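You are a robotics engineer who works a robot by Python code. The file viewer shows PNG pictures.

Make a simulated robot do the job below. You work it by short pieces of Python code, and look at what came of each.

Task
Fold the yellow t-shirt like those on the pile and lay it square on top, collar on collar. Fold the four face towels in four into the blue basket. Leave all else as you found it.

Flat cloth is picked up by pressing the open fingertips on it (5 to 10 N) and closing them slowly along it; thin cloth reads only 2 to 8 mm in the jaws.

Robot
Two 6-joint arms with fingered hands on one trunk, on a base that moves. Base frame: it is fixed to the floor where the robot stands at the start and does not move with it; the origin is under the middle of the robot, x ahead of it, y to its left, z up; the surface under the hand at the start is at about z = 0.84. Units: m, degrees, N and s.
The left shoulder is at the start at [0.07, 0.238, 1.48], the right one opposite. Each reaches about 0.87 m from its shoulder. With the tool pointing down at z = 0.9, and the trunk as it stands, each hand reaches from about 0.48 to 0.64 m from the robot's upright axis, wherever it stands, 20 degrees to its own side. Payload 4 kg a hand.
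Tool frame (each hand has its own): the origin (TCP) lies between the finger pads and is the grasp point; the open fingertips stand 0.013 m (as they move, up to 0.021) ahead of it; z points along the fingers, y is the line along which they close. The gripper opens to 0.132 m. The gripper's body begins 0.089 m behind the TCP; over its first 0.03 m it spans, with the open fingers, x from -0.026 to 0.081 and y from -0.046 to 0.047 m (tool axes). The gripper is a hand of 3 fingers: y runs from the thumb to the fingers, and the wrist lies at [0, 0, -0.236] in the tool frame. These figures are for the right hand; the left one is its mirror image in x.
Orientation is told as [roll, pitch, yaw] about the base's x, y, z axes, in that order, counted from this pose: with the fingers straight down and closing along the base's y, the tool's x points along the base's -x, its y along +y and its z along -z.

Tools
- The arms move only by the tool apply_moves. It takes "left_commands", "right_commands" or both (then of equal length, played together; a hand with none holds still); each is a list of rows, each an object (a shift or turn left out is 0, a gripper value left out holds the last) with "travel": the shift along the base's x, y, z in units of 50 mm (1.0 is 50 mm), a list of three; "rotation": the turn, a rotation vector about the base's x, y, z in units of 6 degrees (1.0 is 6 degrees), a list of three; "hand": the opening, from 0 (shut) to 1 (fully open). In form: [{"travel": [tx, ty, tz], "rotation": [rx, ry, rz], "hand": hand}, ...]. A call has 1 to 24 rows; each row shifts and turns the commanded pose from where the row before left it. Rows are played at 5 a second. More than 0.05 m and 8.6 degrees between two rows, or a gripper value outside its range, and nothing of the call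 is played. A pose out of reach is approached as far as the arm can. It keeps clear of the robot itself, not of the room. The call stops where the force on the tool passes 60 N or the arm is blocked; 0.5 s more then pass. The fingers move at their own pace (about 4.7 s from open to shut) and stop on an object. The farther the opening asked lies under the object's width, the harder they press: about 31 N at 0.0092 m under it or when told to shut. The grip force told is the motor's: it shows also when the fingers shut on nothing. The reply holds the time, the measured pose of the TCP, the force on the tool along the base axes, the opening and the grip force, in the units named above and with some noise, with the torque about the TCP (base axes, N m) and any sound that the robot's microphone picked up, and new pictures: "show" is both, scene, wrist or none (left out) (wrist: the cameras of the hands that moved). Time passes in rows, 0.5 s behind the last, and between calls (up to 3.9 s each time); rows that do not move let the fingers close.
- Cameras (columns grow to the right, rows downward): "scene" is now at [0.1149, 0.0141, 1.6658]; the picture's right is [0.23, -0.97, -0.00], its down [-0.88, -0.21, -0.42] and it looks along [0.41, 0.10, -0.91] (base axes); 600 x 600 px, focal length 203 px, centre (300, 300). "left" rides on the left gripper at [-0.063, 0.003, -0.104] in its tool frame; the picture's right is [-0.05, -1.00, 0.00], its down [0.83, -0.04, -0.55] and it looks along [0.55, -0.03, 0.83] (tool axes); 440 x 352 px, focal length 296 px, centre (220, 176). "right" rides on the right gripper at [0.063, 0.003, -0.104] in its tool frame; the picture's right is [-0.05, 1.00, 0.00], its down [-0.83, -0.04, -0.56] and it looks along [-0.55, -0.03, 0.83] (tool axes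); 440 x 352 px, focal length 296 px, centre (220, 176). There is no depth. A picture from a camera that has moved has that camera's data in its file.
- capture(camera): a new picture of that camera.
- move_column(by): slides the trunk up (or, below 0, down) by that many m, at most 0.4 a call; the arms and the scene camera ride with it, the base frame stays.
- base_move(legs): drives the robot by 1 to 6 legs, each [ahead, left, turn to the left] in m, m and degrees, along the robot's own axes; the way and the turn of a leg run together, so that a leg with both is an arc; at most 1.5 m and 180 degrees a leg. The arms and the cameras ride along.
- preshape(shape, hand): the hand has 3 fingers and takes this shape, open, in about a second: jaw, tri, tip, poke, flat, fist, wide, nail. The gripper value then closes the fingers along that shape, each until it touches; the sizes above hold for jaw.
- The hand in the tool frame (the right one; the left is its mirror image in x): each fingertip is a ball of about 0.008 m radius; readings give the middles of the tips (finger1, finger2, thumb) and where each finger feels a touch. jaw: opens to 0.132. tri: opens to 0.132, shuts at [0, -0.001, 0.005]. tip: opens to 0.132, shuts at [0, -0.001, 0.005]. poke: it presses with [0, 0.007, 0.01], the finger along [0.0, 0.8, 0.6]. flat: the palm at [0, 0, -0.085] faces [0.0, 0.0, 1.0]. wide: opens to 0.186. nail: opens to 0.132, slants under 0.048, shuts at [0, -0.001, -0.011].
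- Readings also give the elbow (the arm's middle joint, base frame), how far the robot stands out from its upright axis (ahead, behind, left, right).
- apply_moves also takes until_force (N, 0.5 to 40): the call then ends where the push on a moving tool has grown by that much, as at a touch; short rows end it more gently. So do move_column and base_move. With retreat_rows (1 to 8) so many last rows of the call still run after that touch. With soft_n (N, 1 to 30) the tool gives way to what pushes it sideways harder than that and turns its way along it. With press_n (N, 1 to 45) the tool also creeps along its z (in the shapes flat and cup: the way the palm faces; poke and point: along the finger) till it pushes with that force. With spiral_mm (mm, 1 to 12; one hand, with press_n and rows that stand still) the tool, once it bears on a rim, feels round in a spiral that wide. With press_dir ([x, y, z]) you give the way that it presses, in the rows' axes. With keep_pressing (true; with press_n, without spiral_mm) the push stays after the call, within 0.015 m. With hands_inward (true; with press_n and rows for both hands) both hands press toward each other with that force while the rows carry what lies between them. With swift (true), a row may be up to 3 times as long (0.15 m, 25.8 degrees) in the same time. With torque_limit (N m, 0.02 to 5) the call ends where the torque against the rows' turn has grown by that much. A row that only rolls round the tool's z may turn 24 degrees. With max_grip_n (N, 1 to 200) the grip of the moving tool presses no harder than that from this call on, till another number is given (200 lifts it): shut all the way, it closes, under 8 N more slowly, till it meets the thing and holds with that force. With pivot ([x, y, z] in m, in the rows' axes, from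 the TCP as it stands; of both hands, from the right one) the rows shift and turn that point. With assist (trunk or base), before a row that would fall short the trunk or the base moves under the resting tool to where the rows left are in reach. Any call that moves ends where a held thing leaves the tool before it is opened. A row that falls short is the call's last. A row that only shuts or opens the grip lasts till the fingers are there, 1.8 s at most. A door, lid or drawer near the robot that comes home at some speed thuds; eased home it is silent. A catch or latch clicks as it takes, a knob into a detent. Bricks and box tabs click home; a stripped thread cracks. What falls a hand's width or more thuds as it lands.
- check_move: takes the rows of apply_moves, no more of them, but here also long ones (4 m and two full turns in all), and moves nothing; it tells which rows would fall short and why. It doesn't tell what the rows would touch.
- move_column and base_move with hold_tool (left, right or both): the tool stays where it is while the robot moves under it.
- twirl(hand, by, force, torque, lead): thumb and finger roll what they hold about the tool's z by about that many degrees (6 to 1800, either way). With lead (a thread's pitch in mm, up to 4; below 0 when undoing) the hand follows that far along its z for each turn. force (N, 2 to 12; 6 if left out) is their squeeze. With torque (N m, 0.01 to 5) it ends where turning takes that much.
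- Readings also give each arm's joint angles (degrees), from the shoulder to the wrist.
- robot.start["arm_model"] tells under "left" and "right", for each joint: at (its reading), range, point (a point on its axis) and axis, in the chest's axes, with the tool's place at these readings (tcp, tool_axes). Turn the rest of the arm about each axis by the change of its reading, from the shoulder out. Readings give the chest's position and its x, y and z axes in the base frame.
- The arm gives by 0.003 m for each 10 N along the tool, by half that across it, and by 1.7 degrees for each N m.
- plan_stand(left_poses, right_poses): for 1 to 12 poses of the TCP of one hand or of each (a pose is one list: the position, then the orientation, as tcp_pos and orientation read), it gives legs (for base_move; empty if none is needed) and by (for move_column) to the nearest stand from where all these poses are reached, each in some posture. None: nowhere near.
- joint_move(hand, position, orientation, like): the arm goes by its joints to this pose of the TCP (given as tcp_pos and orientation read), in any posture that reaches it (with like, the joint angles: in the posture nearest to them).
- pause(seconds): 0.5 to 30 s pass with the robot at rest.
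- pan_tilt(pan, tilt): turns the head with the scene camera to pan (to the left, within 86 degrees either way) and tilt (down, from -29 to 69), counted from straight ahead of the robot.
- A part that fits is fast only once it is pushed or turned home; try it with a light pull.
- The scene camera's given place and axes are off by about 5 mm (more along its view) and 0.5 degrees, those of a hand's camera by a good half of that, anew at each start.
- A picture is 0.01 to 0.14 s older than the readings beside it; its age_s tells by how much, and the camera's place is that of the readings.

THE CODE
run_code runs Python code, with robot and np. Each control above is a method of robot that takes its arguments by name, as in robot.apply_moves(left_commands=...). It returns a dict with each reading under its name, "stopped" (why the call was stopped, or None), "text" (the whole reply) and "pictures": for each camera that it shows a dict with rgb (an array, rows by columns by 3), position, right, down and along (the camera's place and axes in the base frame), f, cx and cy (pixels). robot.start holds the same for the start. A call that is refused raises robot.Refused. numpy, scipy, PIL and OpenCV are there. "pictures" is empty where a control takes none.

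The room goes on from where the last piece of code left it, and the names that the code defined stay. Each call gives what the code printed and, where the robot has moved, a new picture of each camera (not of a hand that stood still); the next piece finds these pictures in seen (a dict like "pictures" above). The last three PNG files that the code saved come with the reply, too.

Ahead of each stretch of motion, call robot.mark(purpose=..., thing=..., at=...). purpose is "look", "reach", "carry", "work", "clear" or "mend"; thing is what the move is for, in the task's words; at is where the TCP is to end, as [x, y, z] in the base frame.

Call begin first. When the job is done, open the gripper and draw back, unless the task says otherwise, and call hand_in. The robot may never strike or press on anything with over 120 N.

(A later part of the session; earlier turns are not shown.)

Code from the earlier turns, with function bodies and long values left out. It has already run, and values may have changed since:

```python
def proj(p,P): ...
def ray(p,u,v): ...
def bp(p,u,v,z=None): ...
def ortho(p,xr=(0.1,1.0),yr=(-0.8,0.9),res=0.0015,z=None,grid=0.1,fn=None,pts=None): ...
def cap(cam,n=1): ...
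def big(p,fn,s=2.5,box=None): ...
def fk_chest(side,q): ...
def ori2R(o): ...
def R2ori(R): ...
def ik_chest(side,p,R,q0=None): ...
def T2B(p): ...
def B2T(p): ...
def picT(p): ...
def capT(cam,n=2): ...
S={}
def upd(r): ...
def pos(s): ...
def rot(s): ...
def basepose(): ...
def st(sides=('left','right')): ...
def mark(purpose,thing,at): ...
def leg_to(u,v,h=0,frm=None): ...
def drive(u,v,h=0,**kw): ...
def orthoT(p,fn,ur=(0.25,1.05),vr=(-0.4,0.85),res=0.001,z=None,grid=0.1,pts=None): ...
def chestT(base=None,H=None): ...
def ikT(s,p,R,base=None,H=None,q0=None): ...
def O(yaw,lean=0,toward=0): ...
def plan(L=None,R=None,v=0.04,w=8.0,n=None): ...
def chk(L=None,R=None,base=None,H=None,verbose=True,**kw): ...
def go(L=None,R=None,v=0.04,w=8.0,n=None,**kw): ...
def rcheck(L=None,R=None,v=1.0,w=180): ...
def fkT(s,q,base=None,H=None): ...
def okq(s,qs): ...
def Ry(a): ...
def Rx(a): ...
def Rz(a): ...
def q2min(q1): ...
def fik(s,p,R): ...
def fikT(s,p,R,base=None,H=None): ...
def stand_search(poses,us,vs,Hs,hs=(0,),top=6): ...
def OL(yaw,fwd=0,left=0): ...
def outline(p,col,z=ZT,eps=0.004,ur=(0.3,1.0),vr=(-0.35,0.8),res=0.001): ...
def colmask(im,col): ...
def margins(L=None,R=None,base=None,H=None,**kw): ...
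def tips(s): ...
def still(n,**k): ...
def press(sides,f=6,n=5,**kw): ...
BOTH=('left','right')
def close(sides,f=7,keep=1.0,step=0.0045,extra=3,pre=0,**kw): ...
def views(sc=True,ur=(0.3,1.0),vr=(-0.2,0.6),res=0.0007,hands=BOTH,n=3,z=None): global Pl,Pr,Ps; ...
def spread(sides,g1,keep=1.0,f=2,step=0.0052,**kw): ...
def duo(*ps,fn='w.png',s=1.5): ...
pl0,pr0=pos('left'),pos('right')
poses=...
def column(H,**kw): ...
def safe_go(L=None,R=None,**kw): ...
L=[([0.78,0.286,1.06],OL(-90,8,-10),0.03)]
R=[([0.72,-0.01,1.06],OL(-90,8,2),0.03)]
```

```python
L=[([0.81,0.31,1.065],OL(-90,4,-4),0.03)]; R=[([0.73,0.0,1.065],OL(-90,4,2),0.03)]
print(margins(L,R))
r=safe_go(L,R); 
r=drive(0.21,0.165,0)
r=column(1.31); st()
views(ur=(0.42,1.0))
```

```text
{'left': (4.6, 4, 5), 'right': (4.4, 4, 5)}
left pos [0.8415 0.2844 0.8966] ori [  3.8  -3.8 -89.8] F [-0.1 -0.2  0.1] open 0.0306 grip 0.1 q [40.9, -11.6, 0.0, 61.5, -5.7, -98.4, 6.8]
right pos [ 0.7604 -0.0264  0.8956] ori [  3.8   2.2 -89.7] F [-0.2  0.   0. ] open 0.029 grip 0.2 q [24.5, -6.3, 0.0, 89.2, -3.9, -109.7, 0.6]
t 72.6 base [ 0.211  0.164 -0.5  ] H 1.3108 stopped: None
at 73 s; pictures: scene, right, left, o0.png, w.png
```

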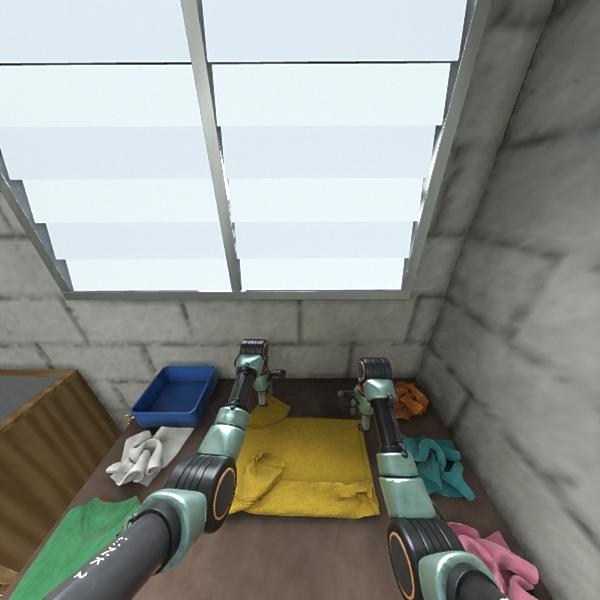

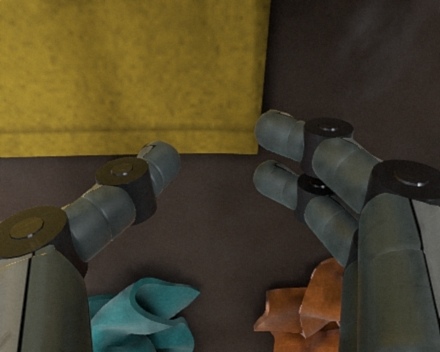

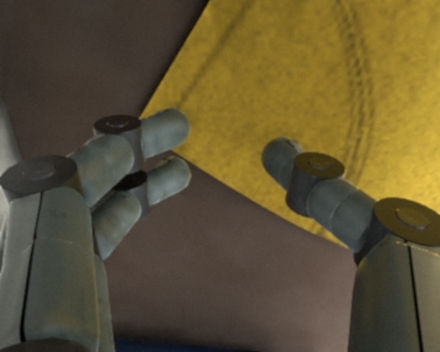

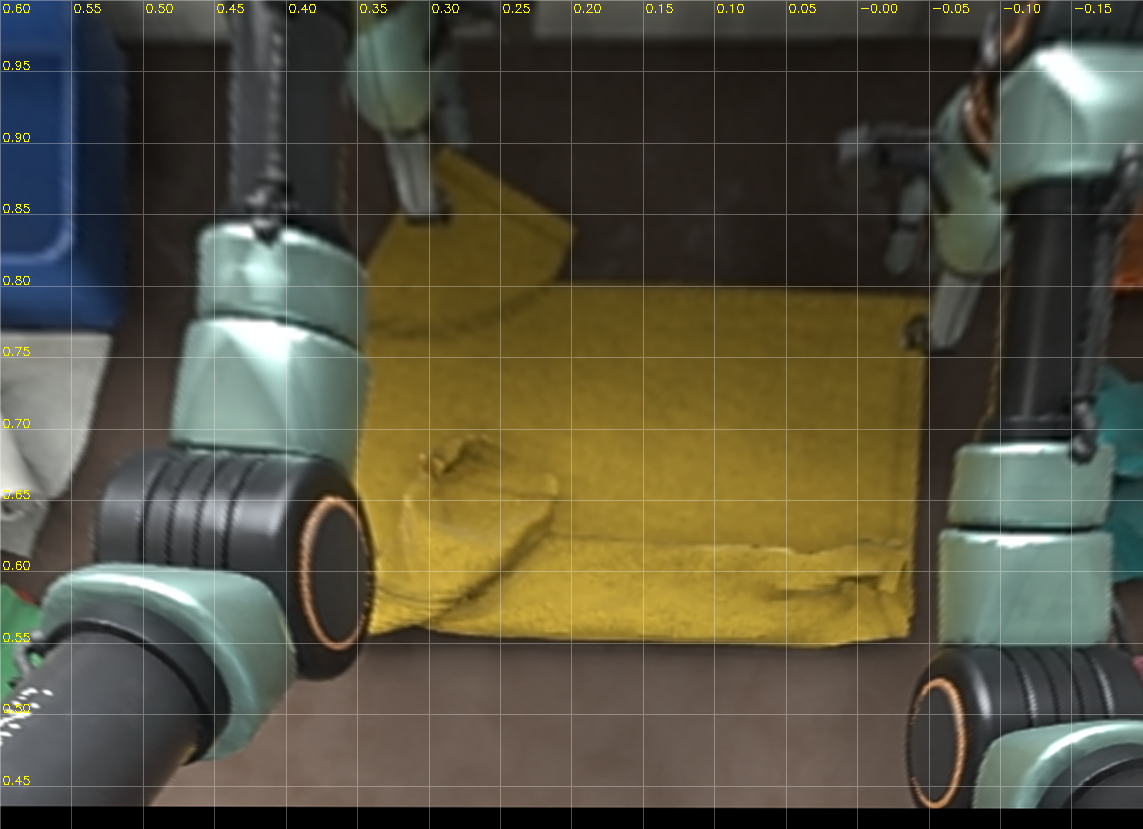

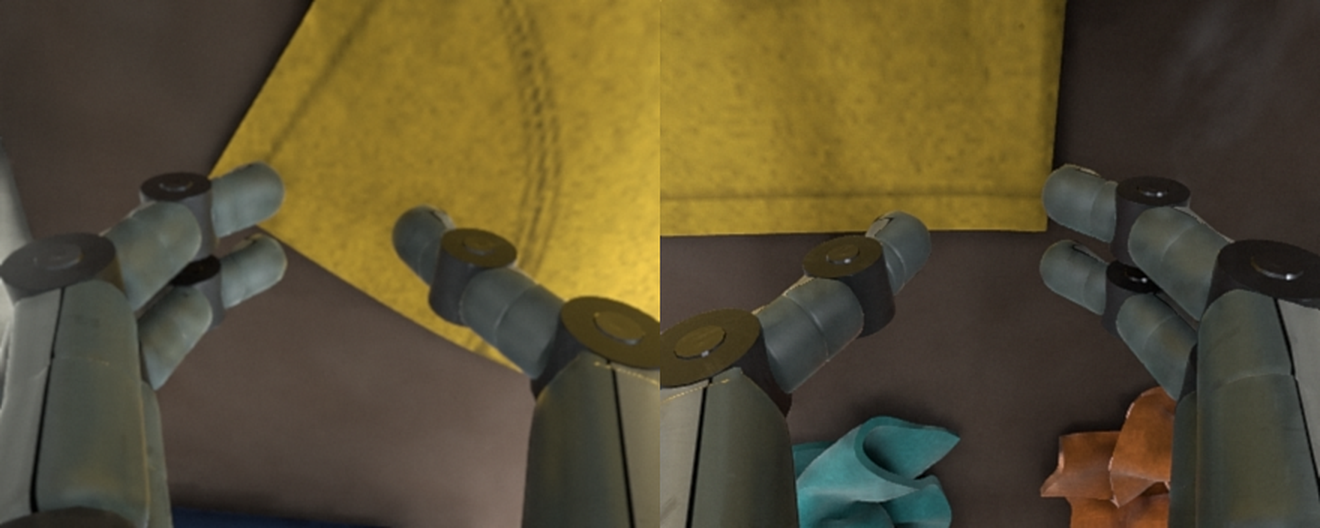

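```python
a1,a2=bp(Pl,209,2,0.843),bp(Pl,143,113,0.843); b1,b2=bp(Pl,175,153,0.843),bp(Pl,335,242,0.843)
def isect(a1,a2,b1,b2):
    t=np.linalg.solve(np.stack([(a2-a1)[:2],(b1-b2)[:2]],1),(b1-a1)[:2]); return a1+t[0]*(a2-a1)
tip=isect(a1,a2,b1,b2); cn=bp(Pr,257,154,0.843); e=bp(Pr,262,100,0.843)
print(tip.round(3),cn.round(3),e.round(3))
tl=np.array([tip[0]-0.013-0.0235,tip[1]-0.005,0.861]); tr=np.array([e[0]-0.006-0.0235,cn[1]+0.021,0.861])
L=[(tl+[0,0,0.012],OL(-90,1.5,-1),0.031),(tl,None,None)]; R=[(tr+[0,0,0.012],OL(-90,1.5,1),0.031),(tr,None,None)]
mark('reach','yellow t-shirt',tl)
r=safe_go(L,R,v=0.02)
mark('work','yellow t-shirt',tl)
r=press(BOTH,f=9,n=6); st(); print(tips('left').round(4),tips('right').round(4))
pa,pb=capT('left',1),capT('right',1)
r=close(BOTH,f=9,keep=-1,extra=2); st()
duo(pa,pb)
```

```text
[0.896 0.295 0.843] [ 0.785 -0.052  0.843] [ 0.787 -0.019  0.843]
left pos [0.8594 0.29   0.8557] ori [  1.4  -1.1 -90.2] F [-1.6  0.7  9.6] open 0.0315 grip 0.1 q [49.6, -10.4, 0.0, 38.5, -5.9, -87.0, 8.1]
right pos [ 0.757  -0.0308  0.8555] ori [  1.4   1.2 -89.8] F [-0.2 -0.3  9.1] open 0.0317 grip 0.1 q [24.3, -5.6, 0.0, 81.9, -4.1, -104.8, 0.8]
t 75.5 base [ 0.211  0.164 -0.5  ] H 1.3109 stopped: None
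[[0.8826 0.2781 0.8511]
 [0.8834 0.3023 0.8505]
 [0.8344 0.2902 0.8507]] [[ 0.7798 -0.0182  0.8501]
 [ 0.7806 -0.0422  0.8506]
 [ 0.7329 -0.0307  0.8508]]
left pos [0.85   0.2899 0.8518] ori [  2.4  -0.9 -90.3] F [ 6.6 -0.2  9.9] open 0.0021 grip 30.7 q [44.6, -11.0, 0.0, 46.9, -7.3, -89.4, 7.4]
right pos [ 0.7465 -0.0308  0.8524] ori [  2.1   1.2 -89.8] F [ 5.  -0.1  9.9] open 0.008 grip 31.0 q [21.3, -6.0, 0.0, 85.9, -4.6, -104.9, 0.4]
t 78.0 base [ 0.211  0.164 -0.5  ] H 1.3109 stopped: None
at 78 s; pictures: scene, right, left, w.png
```

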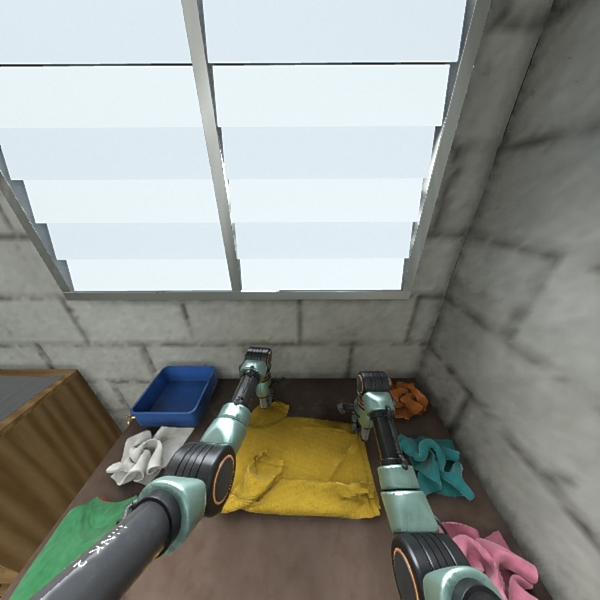

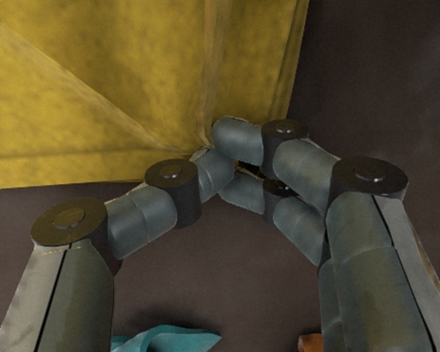

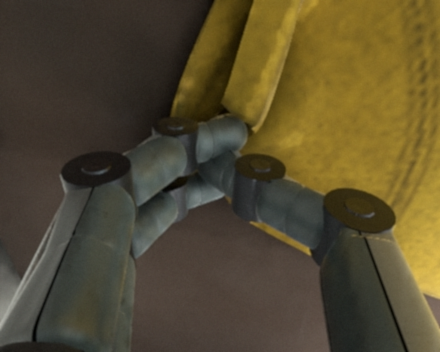

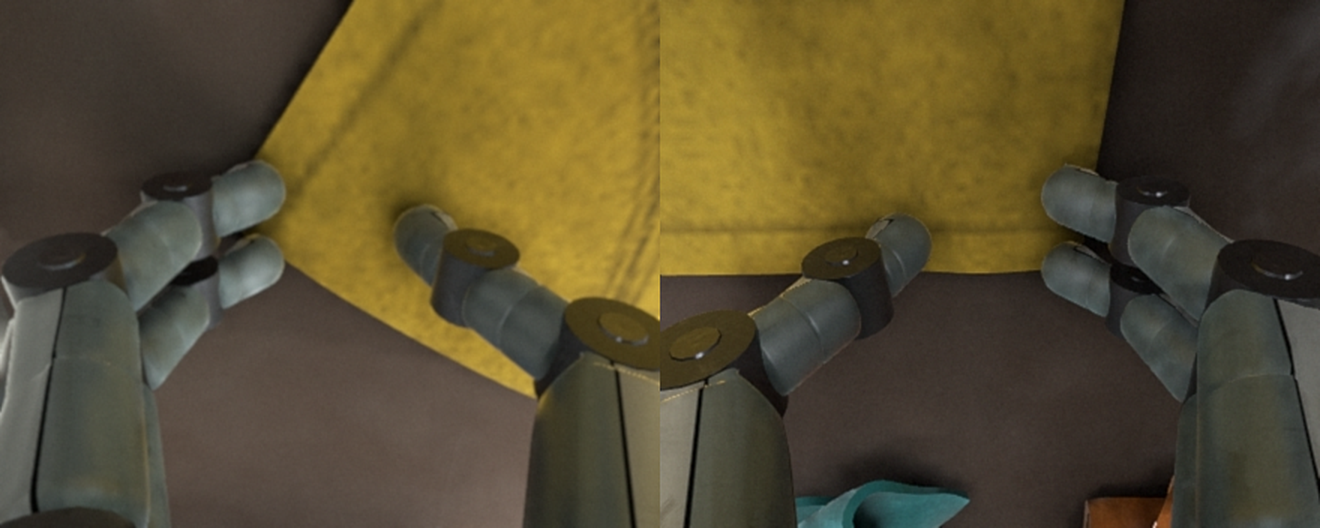

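```python
print(S['left_fingertips'],S['right_fingertips'])
pl0,pr0=pos('left'),pos('right')
L=[(pl0+[-0.008,0,0.025],OL(-90,3,-3),0)]; R=[(pr0+[-0.003,0,0.015],OL(-90,4,2),0)]
r=safe_go(L,R,v=0.01); st(); print(S['left_fingertips'],S['right_fingertips'])
views(ur=(0.42,1.0))
```

```text
[[-0.012, 0.0, 0.0013], [0.0121, 0.0043, 0.0014], [-0.0005, 0.0029, -0.0033]] [[0.0123, 0.0062, 0.0019], [-0.0129, 0.0075, 0.0018], [0.0008, -0.0022, -0.0006]]
STOP: stopped in row 3 (left hand): the held thing left the tool; the commanded pose is now the measured one
left pos [0.8373 0.2902 0.8707] ori [  1.8  -3.1 -89.8] F [ 0.1 -0.2  0. ] open 0.0 grip 30.7 q [41.2, -10.8, 0.0, 56.4, -5.3, -95.7, 6.8]
right pos [ 0.7405 -0.031   0.862 ] ori [  3.5   2.  -90.1] F [-0.1  0.4 -0.2] open 0.0041 grip 31.3 q [19.6, -5.8, 0.0, 90.3, -3.8, -106.2, 0.6]
t 80.4 base [ 0.211  0.164 -0.5  ] H 1.3108 stopped: stopped in row 3 (left hand): the held thing left the tool; the commanded pose is now the measured one
[[-0.0123, -0.001, 0.0015], [0.0126, 0.0027, 0.0013], [-0.0002, 0.0018, -0.0021]] [[0.0117, 0.0052, 0.0028], [-0.0111, 0.0043, 0.0033], [0.0008, -0.0022, -0.0006]]
at 81 s; pictures: scene, right, left, o0.png, w.png
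```

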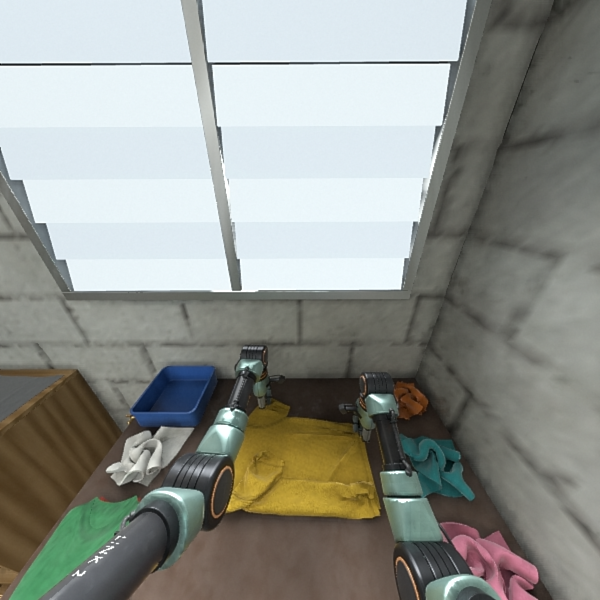

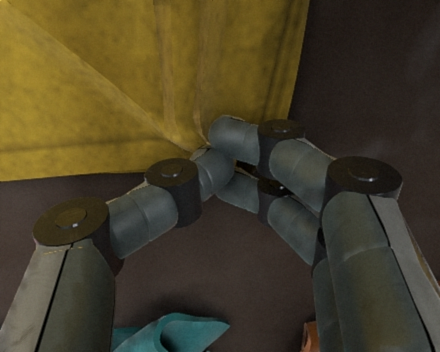

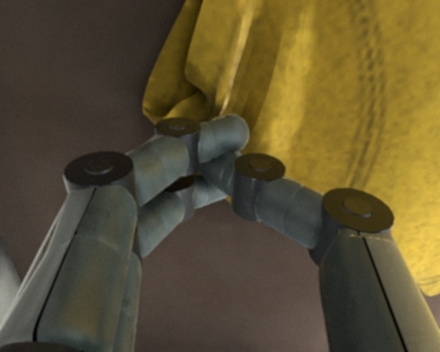

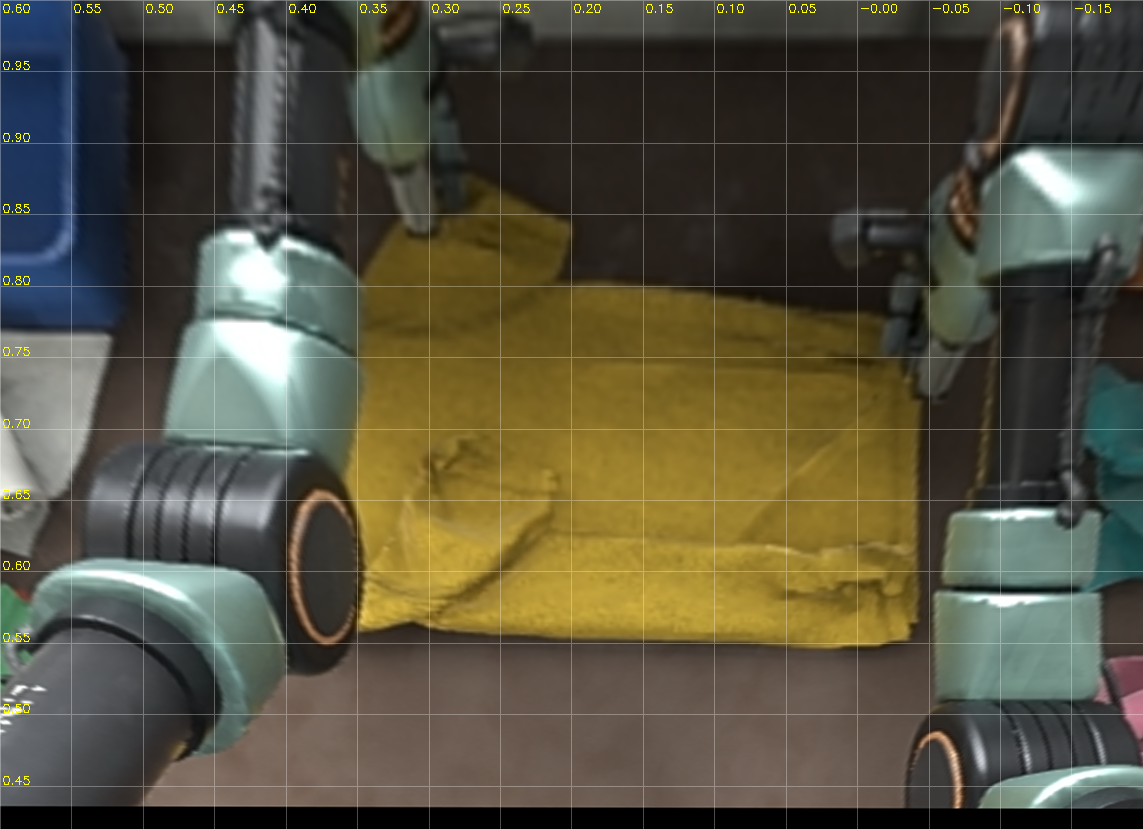

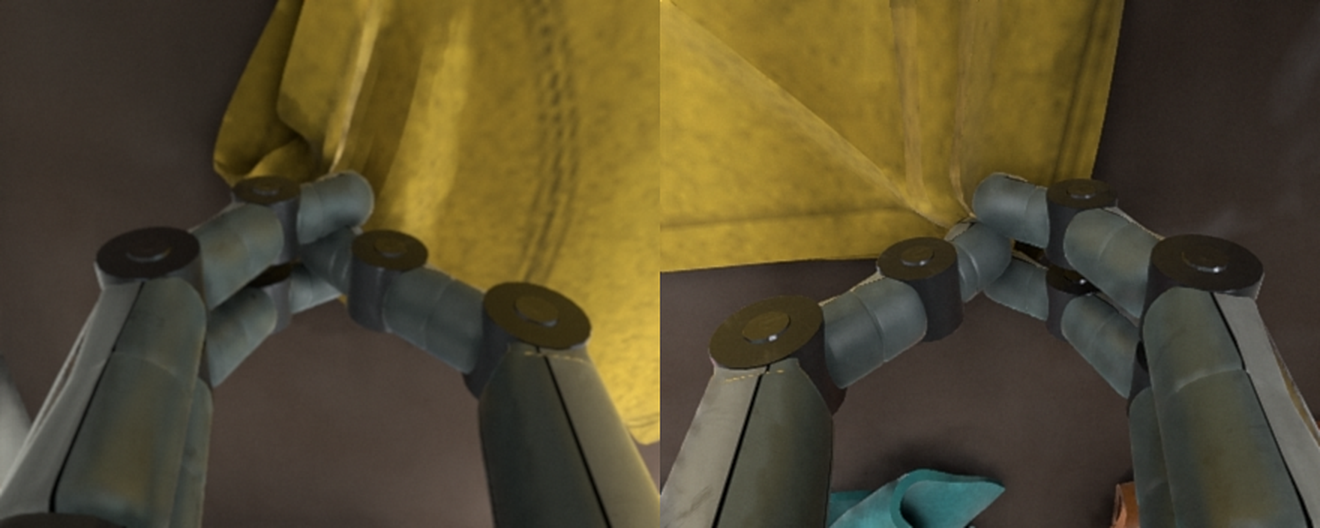

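```python
pa=Pl
r=safe_go([(pos('left')+[-0.004,0,0.02],OL(-90,2,-3),0)],None,v=0.012); st(['left'])
Pl=capT('left',2); duo(pa,Pl)
orthoT(Pl,'o1.png',ur=(0.72,0.96),vr=(0.17,0.42),res=0.0003,grid=0.02,z=0.845)
```

```text
left pos [0.8336 0.2897 0.891 ] ori [  1.9  -3.1 -89.8] F [0.2 0.1 0.2] open 0.0 grip 2.7 q [40.6, -11.3, 0.0, 61.0, -5.8, -99.7, 6.5]
t 81.5 base [ 0.211  0.164 -0.5  ] H 1.3108 stopped: None
at 82 s; pictures: scene, left, w.png, o1.png
```

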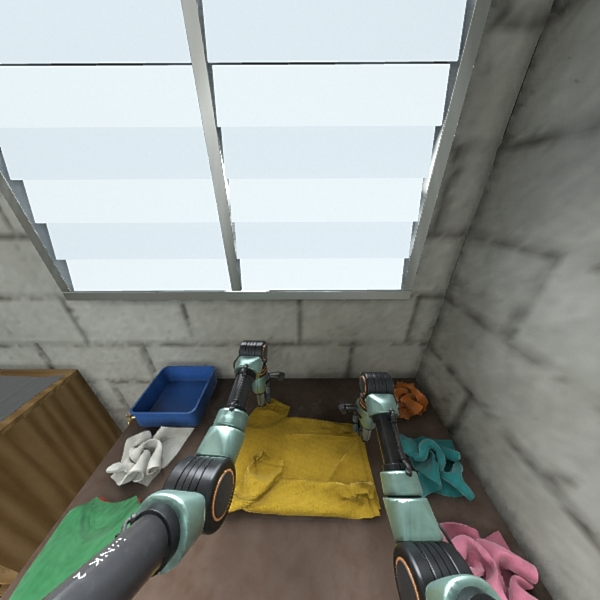

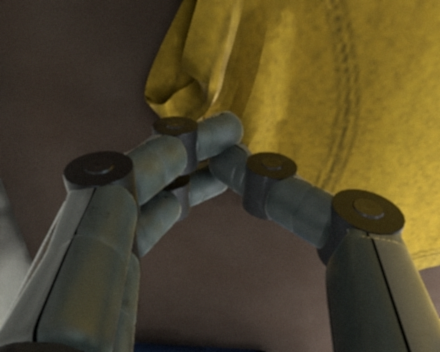

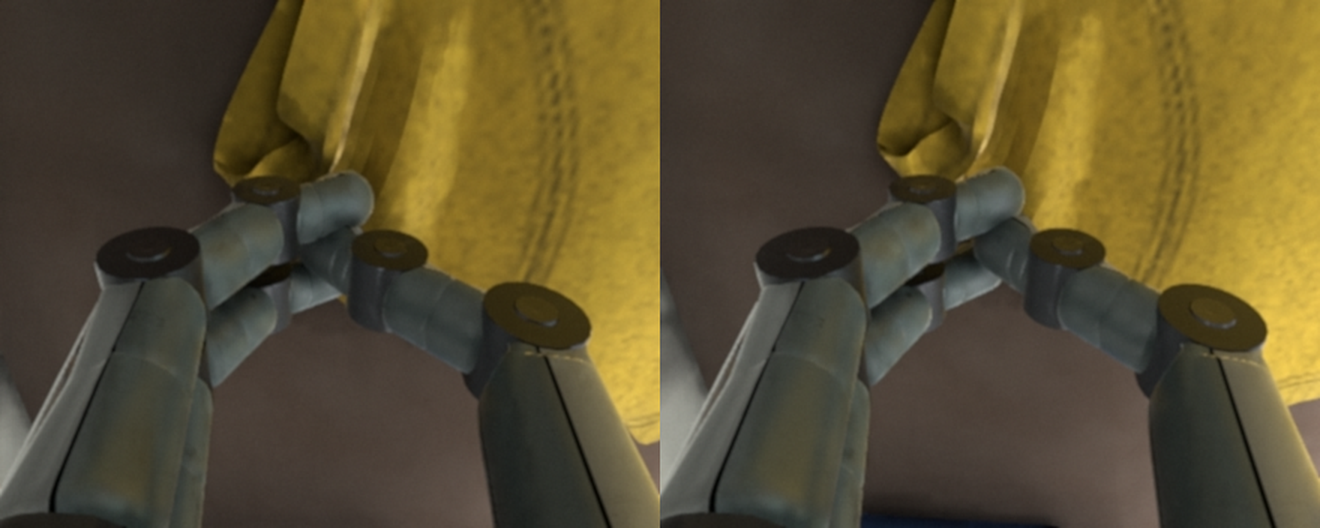

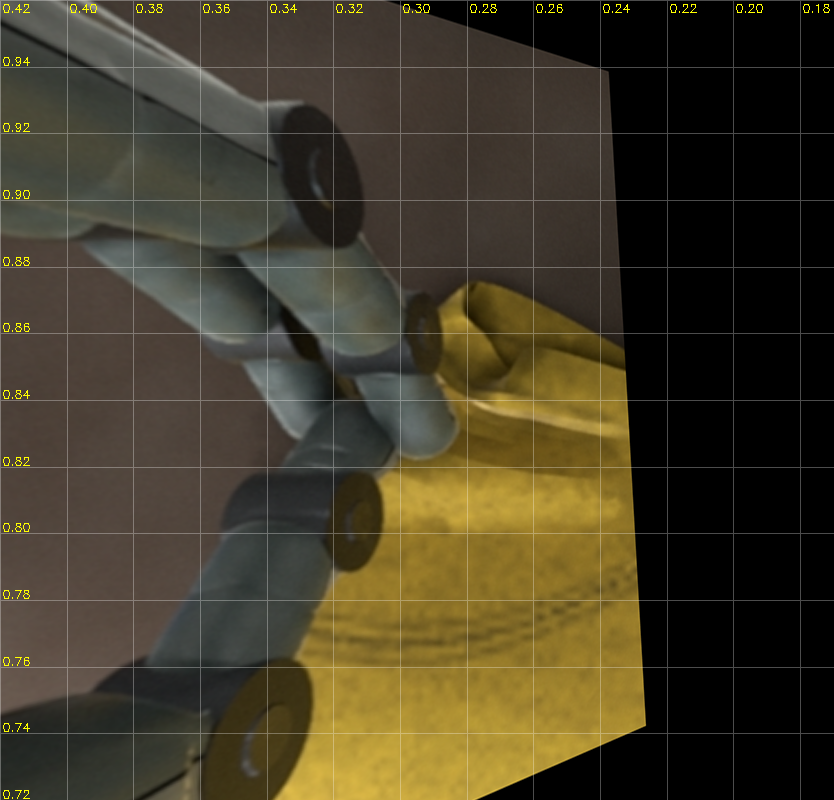

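```python
tl=np.array([0.852,0.286,0.862])
mark('mend','yellow t-shirt',tl)
r=safe_go([(tl+[0,0,0.02],OL(-90,1.5,-1),0.042),(tl,None,None)],None,v=0.012,n=[7,2])
pa=capT('left',1)
r=press(['left'],f=9,n=6); st(['left']); print(tips('left').round(4))
r=close(['left'],f=8,keep=-0.6,extra=2); st(['left']); print(S['left_fingertips'])
pb=capT('left',1); duo(pa,pb)
```

```text
left pos [0.852  0.2863 0.8554] ori [  1.1  -1.  -90.4] F [-1.5  1.   9. ] open 0.0428 grip 0.0 q [47.2, -11.0, 0.0, 42.8, -6.6, -89.2, 7.9]
t 85.3 base [ 0.211  0.164 -0.5  ] H 1.3109 stopped: None
[[0.882  0.2742 0.8504]
 [0.881  0.2985 0.8504]
 [0.8218 0.2868 0.85  ]]
left pos [0.8434 0.2858 0.852 ] ori [  2.1  -0.9 -90.4] F [3.8 0.6 8. ] open 0.0083 grip 30.3 q [43.2, -11.6, 0.0, 49.3, -7.8, -90.7, 7.4]
t 87.9 base [ 0.211  0.164 -0.5  ] H 1.3109 stopped: None
[[-0.012, 0.0068, 0.0024], [0.0123, 0.0078, 0.0034], [0.0002, -0.005, 0.0002]]
at 88 s; pictures: scene, left, w.png
```

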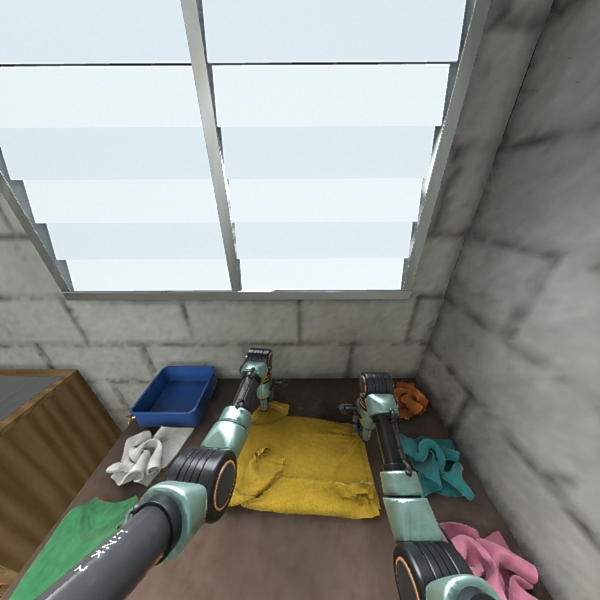

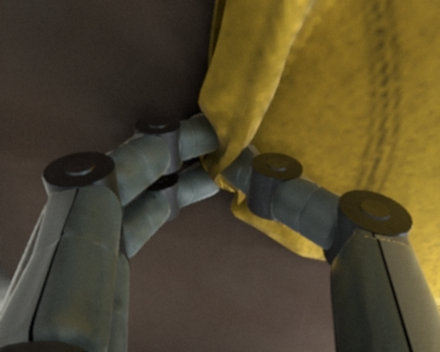

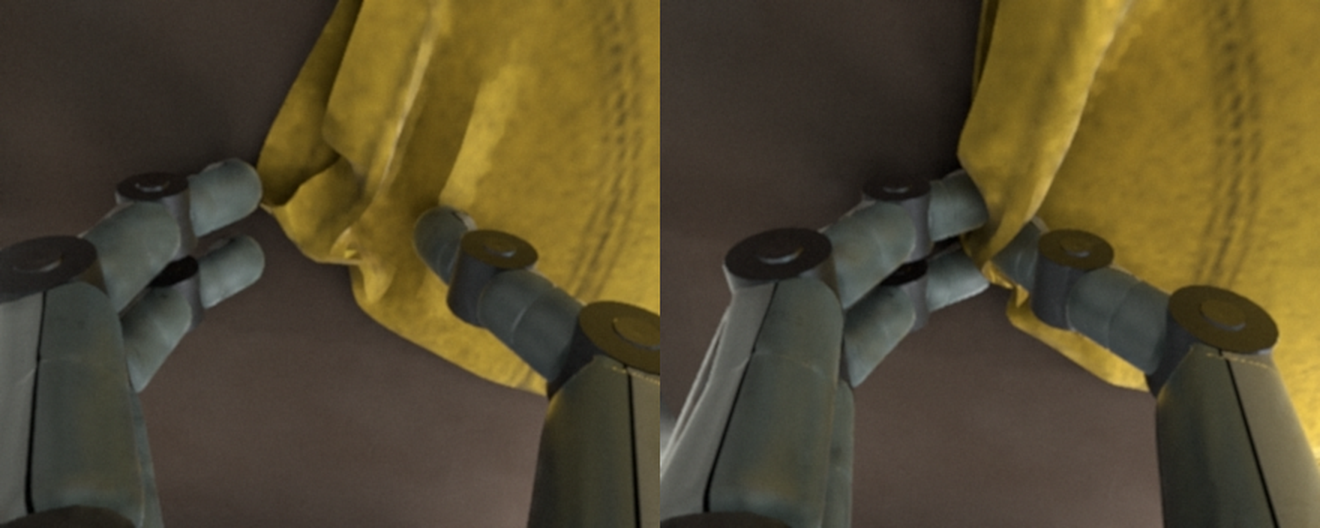

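```python
b=(0.09,0.15,0)
print([round(fikT(s,p_,R_,b)[1],1) for s,p_,R_ in [('left',[0.68,0.271,0.902],OL(-90,5,-6)),('left',[0.63,0.286,0.875],OL(-90,18,-16)),('right',[0.72,-0.031,0.878],OL(-90,10,3)),('right',[0.66,-0.031,0.872],OL(-90,25,3))]])
mark('work','yellow t-shirt',[0.63,0.286,0.875])
L=[([0.835,0.286,0.88],OL(-90,3,-3),0),([0.80,0.286,0.903],OL(-90,5,-6),0)]
R=[([0.735,-0.031,0.870],OL(-90,6,2),0),([0.72,-0.031,0.878],OL(-90,10,3),0)]
r=safe_go(L,R,v=0.02); st()
if not r['stopped']:
    r=drive(0.095,0.164,-0.5,hold_tool='right'); st()
views(ur=(0.42,1.0))
```

```text
[np.float64(0.3), np.float64(1.6), np.float64(8.4), np.float64(0.8)]
left pos [0.797  0.2867 0.8983] ori [  4.5  -5.9 -90.2] F [-0.1 -0.1 -0.2] open 0.008 grip 30.8 q [31.0, -12.5, 0.0, 78.1, -5.5, -104.3, 4.6]
right pos [ 0.7199 -0.0308  0.8783] ori [  9.9   3.1 -89.8] F [-1.   0.5 -0.2] open 0.0039 grip 30.5 q [12.3, -6.4, 0.0, 102.8, -3.4, -105.0, -0.4]
t 89.5 base [ 0.211  0.164 -0.5  ] H 1.3108 stopped: None
left pos [0.6813 0.2852 0.8986] ori [  4.5  -5.8 -90.3] F [ 0.3 -0.2  0.2] open 0.008 grip 31.4 q [30.9, -12.5, 0.0, 78.1, -5.5, -104.3, 4.6]
right pos [ 0.7195 -0.0313  0.8777] ori [ 10.2   3.1 -89.9] F [-1.   0.2  0. ] open 0.0039 grip 31.8 q [32.7, -4.2, 0.0, 72.5, -0.8, -94.8, 1.7]
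t 92.5 base [ 0.097  0.163 -0.5  ] H 1.3108 stopped: None
at 92 s; pictures: scene, right, left, o0.png, w.png
```

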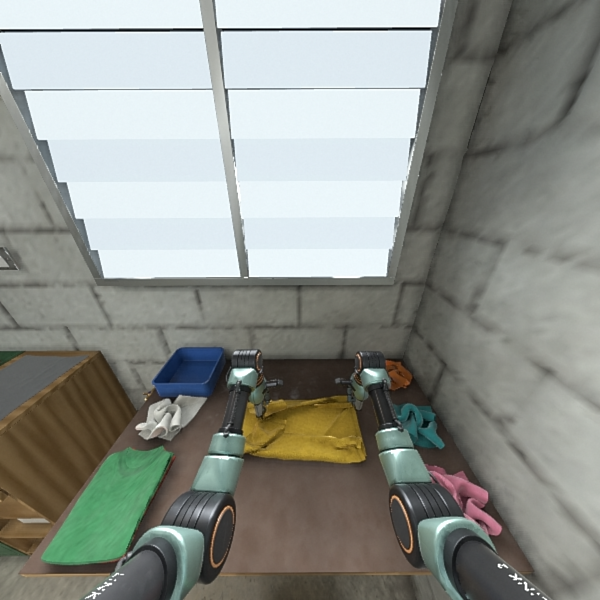

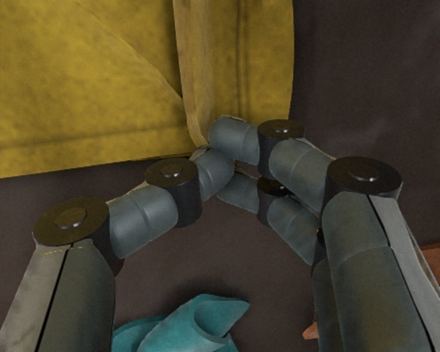

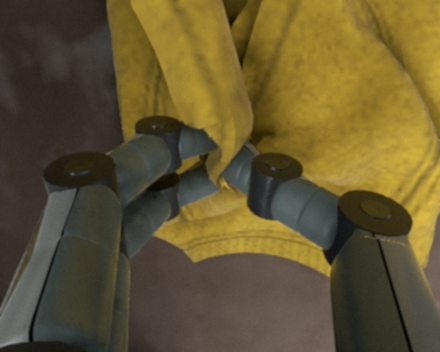

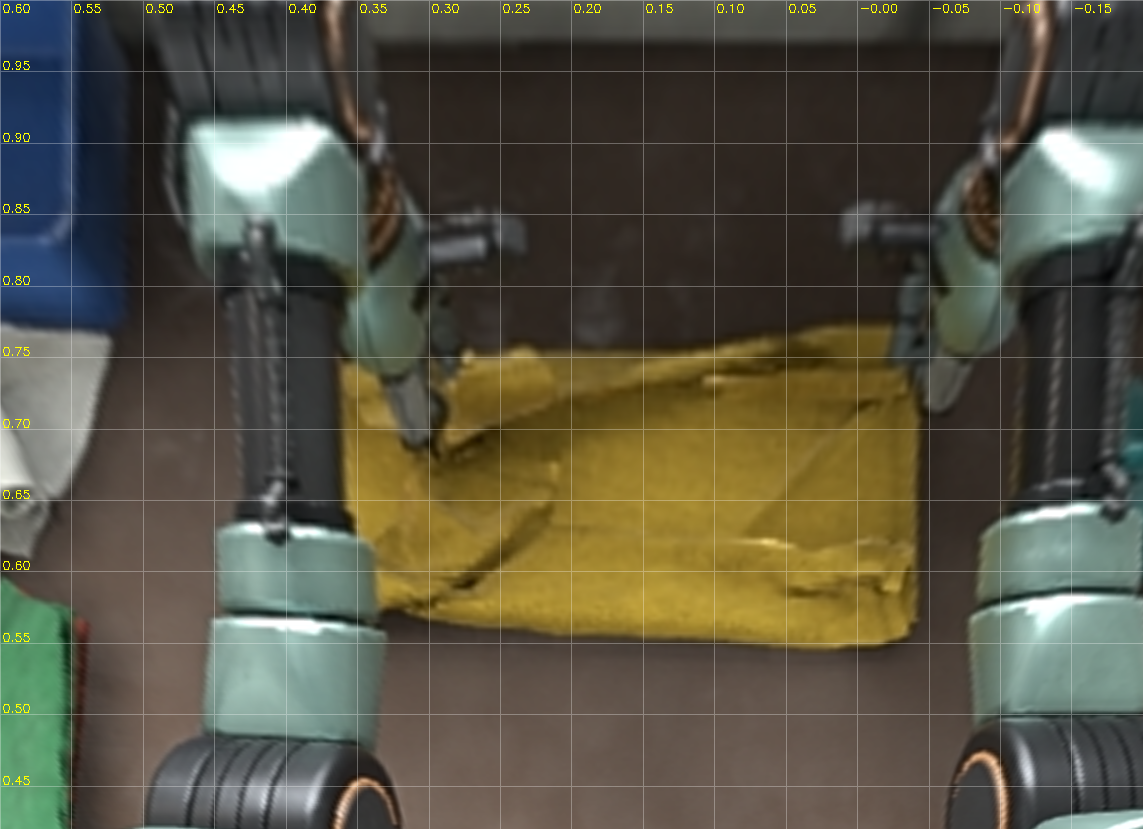

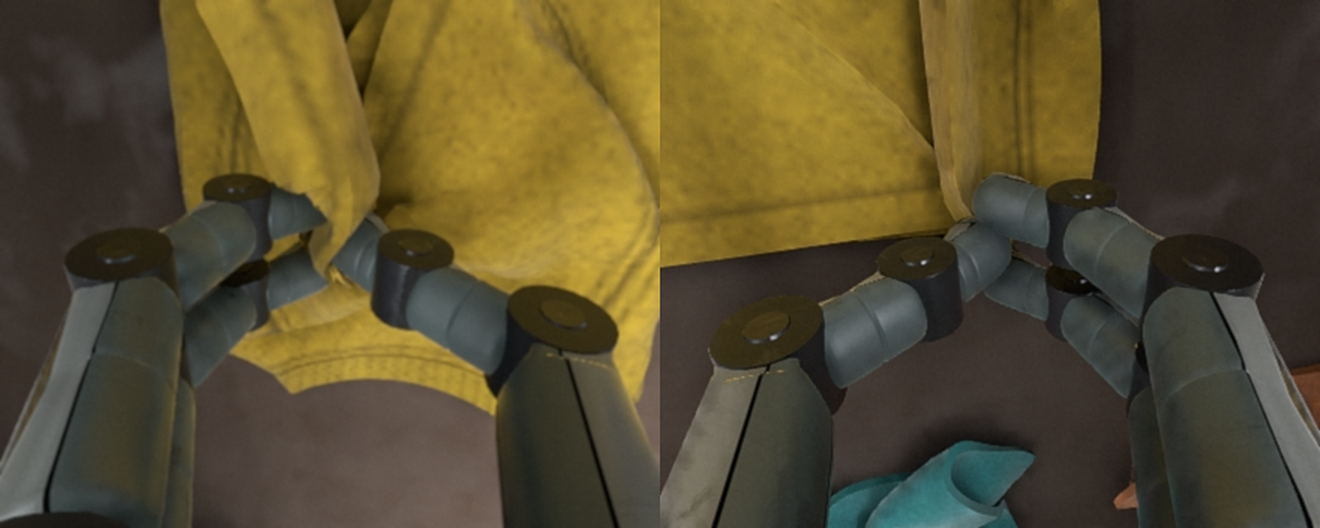

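```python
print([bp(Pl,*uv,0.845).round(3).tolist() for uv in [(193,262),(330,276),(108,10),(122,130),(438,200),(425,250)]])
print([bp(Pr,*uv,0.85).round(3).tolist() for uv in [(293,10),(290,110),(5,176)]])
orthoT(Pl,'o1.png',ur=(0.52,0.82),vr=(0.2,0.45),res=0.0003,grid=0.02,z=0.848)
```

```text
[[0.7, 0.393, 0.845], [0.599, 0.394, 0.845], [0.744, 0.232, 0.845], [0.744, 0.294, 0.845], [0.549, 0.324, 0.845], [0.542, 0.363, 0.845]]
[[0.758, 0.02, 0.85], [0.76, -0.023, 0.85], [0.622, -0.039, 0.85]]
at 92 s; pictures: o1.png
```

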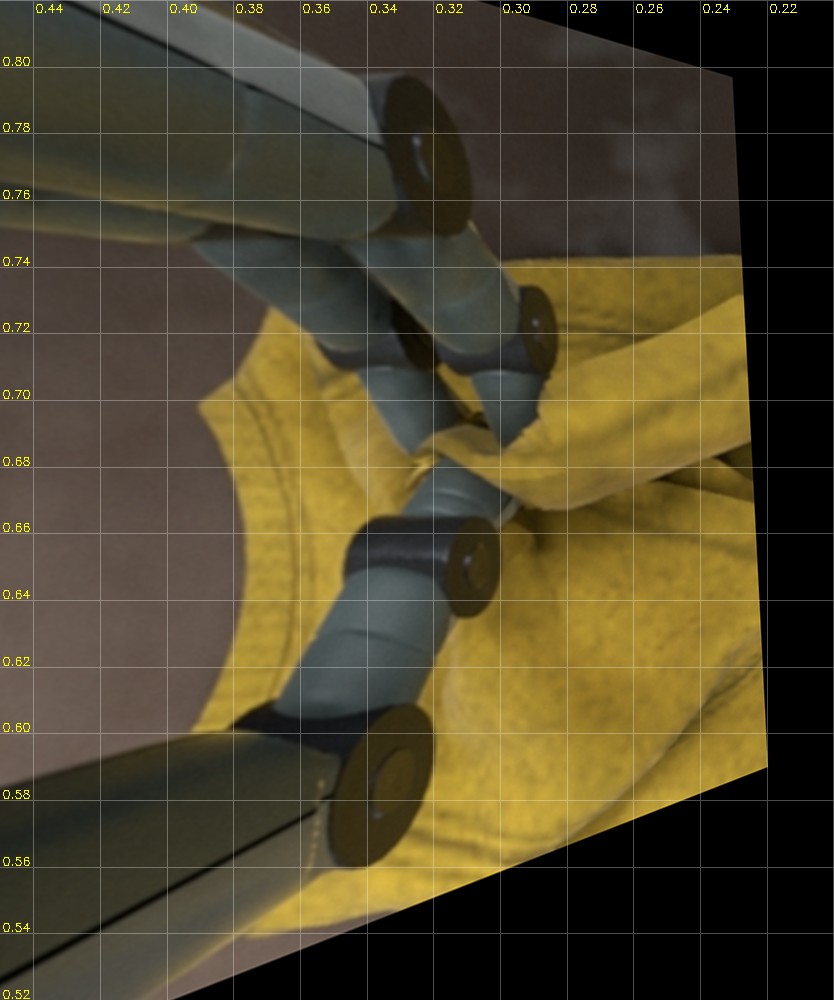

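```python
L=[([0.663,0.285,0.890],OL(-90,12,-12),0),([0.645,0.285,0.878],OL(-90,18,-17),0)]
R=[([0.685,-0.031,0.880],OL(-90,20,4),0),([0.652,-0.030,0.872],OL(-90,28,7),0)]
print(margins(L,R))
r=safe_go(L,R,v=0.018,w=5); st()
views(ur=(0.42,1.0))
```

```text
{'left': (-1.0, 1, 4), 'right': (4.4, 1, 4)}
left hand would fall short: row 1, 2 (row 1: the arm would meet the robot's body; short by 0.005 m and 2.0 degrees; another posture of the arm reaches the last pose; with assist the robot looks for a place from which the rows are in reach)
left fingertips at the last pose, as now bent (base frame): [[0.7, 0.1, 0.881], [0.708, 0.121, 0.874], [0.692, 0.114, 0.877]]
right fingertips at the last pose, as now bent (base frame): [[0.632, -0.183, 0.874], [0.627, -0.206, 0.871], [0.622, -0.193, 0.872]]
{'left': (-1.0, 1, 4), 'right': (4.4, 1, 4)}
Traceback (most recent call last):
  File "code39", line 5, in <module>
    r=safe_go(L,R,v=0.018,w=5); st()
  File "code31", line 9, in safe_go
    print(c['text']); print(margins(L,R)); raise RuntimeError('out of reach')
                                           ^^^^^^^^^^^^^^^^^^^^^^^^^^^^^^^^^^
RuntimeError: out of reach
at 92 s; pictures: scene
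```

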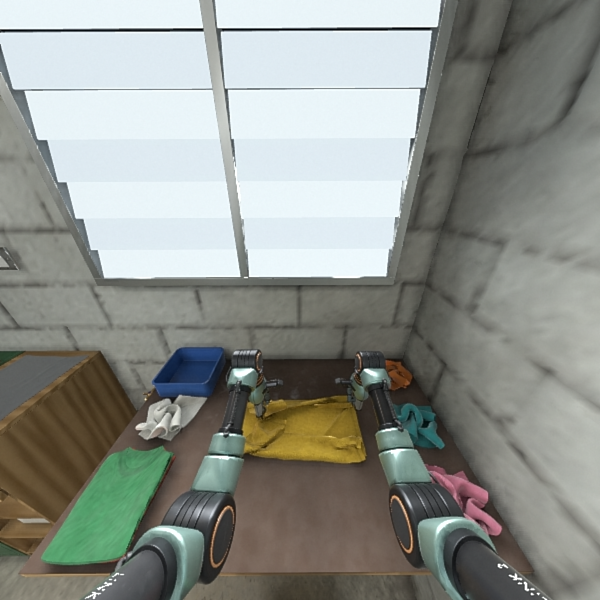

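```python
L=[([0.663,0.285,0.890],OL(-90,11,-16),0),([0.645,0.285,0.878],OL(-90,18,-23),0)]
print(margins(L,R))
r=safe_go(L,R,v=0.018,w=6); st()
views(ur=(0.42,1.0))
```

```text
{'left': (1.1, 0, 4), 'right': (4.4, 1, 4)}
left pos [0.6442 0.2856 0.8784] ori [ 18.9 -22.6 -93.8] F [ 0.  -0.1  0.2] open 0.0078 grip 31.1 q [12.4, -4.3, 0.0, 97.8, 18.2, -91.2, 4.0]
right pos [ 0.6512 -0.0302  0.8732] ori [ 28.1   6.5 -88.1] F [-2.2  1.   0.2] open 0.0039 grip 30.8 q [6.9, -3.9, 0.0, 104.0, 3.1, -82.9, -0.6]
t 94.5 base [ 0.097  0.163 -0.5  ] H 1.3108 stopped: None
at 95 s; pictures: scene, right, left, o0.png, w.png
```

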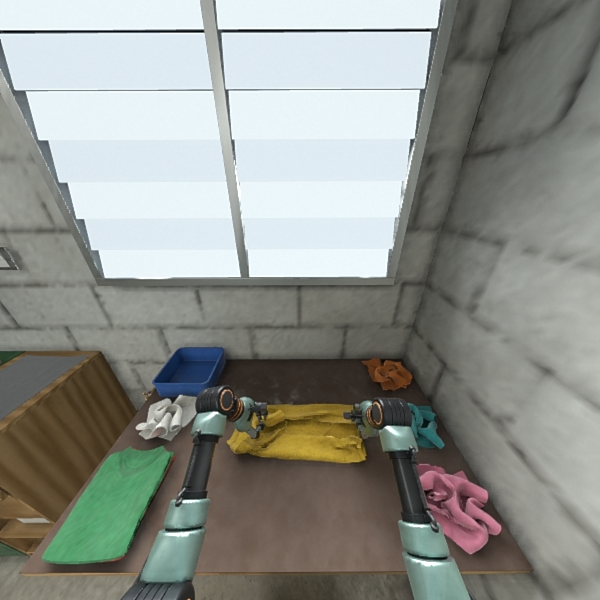

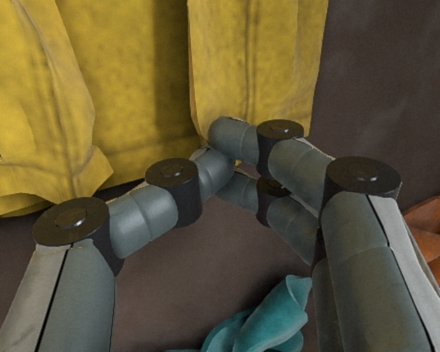

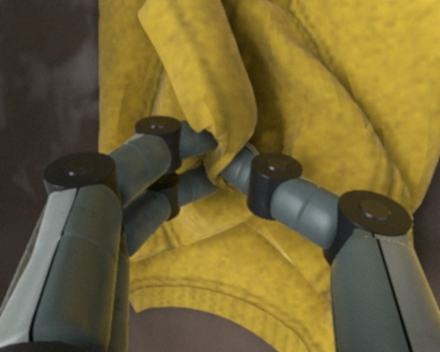

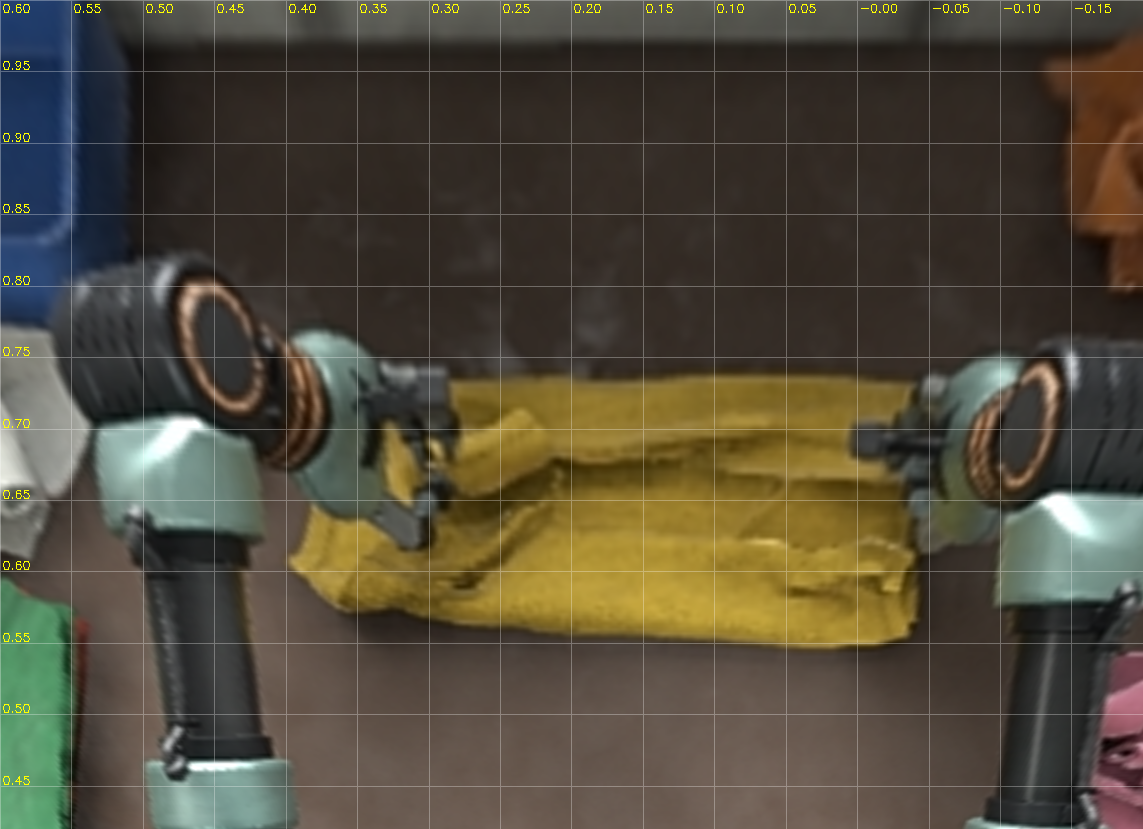

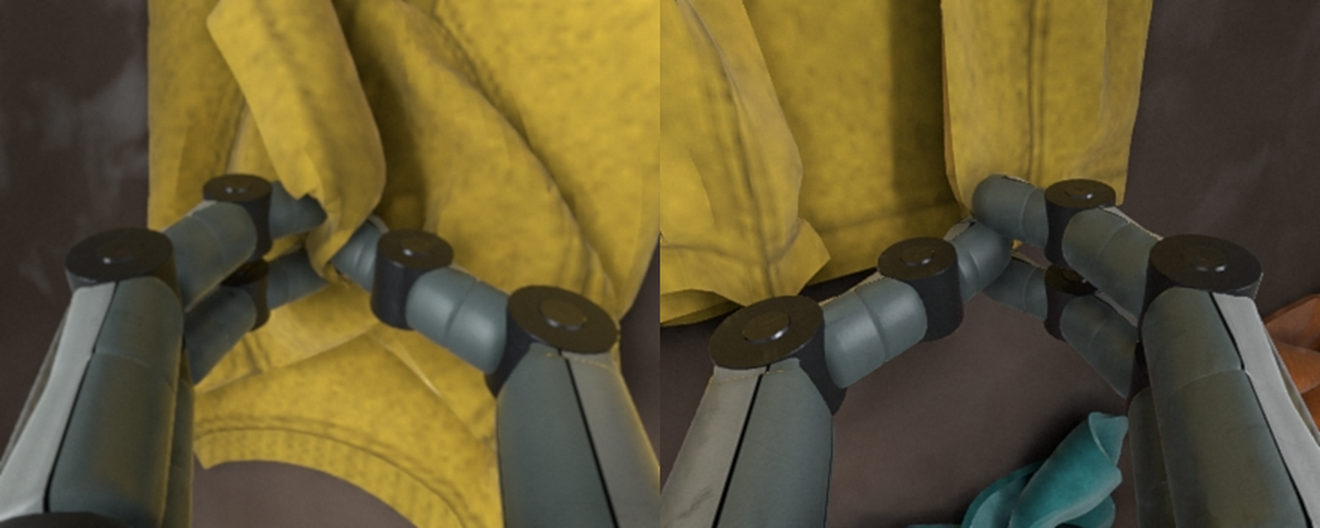

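```python
pl0,pr0=pos('left'),pos('right')
L=[(pl0+[-0.003,0,0.001],None,0.028),(pl0+[-0.04,0,0.004],OL(-90,16,-25),0.035),(pl0+[-0.055,0.02,0.05],OL(-90,8,-25),0.035)]
R=[(pr0+[-0.003,0,0.001],None,0.028),(pr0+[-0.035,0,0.006],OL(-90,24,7),0.035),(pr0+[-0.045,-0.005,0.05],OL(-90,12,5),0.035)]
print(margins(L,R))
mark('clear','yellow t-shirt',L[-1][0])
r=safe_go(L,R,v=0.025,n=[5,3,2]); st()
views(ur=(0.42,1.0))
```

```text
{'left': (4.9, 0, 4), 'right': (4.7, 3, 4)}
left pos [0.5904 0.3053 0.9274] ori [  8.7 -25.  -91.7] F [ 0.3 -0.1 -0.1] open 0.0331 grip 0.0 q [13.0, 1.2, 0.0, 107.6, 27.8, -109.3, 12.2]
right pos [ 0.6084 -0.035   0.9223] ori [ 12.2   4.9 -89.9] F [-1.   0.2  0.2] open 0.034 grip 0.0 q [14.5, -4.8, 0.0, 108.1, 0.0, -110.3, 0.8]
t 98.5 base [ 0.097  0.163 -0.5  ] H 1.3108 stopped: None
at 99 s; pictures: scene, right, left, o0.png, w.png
```

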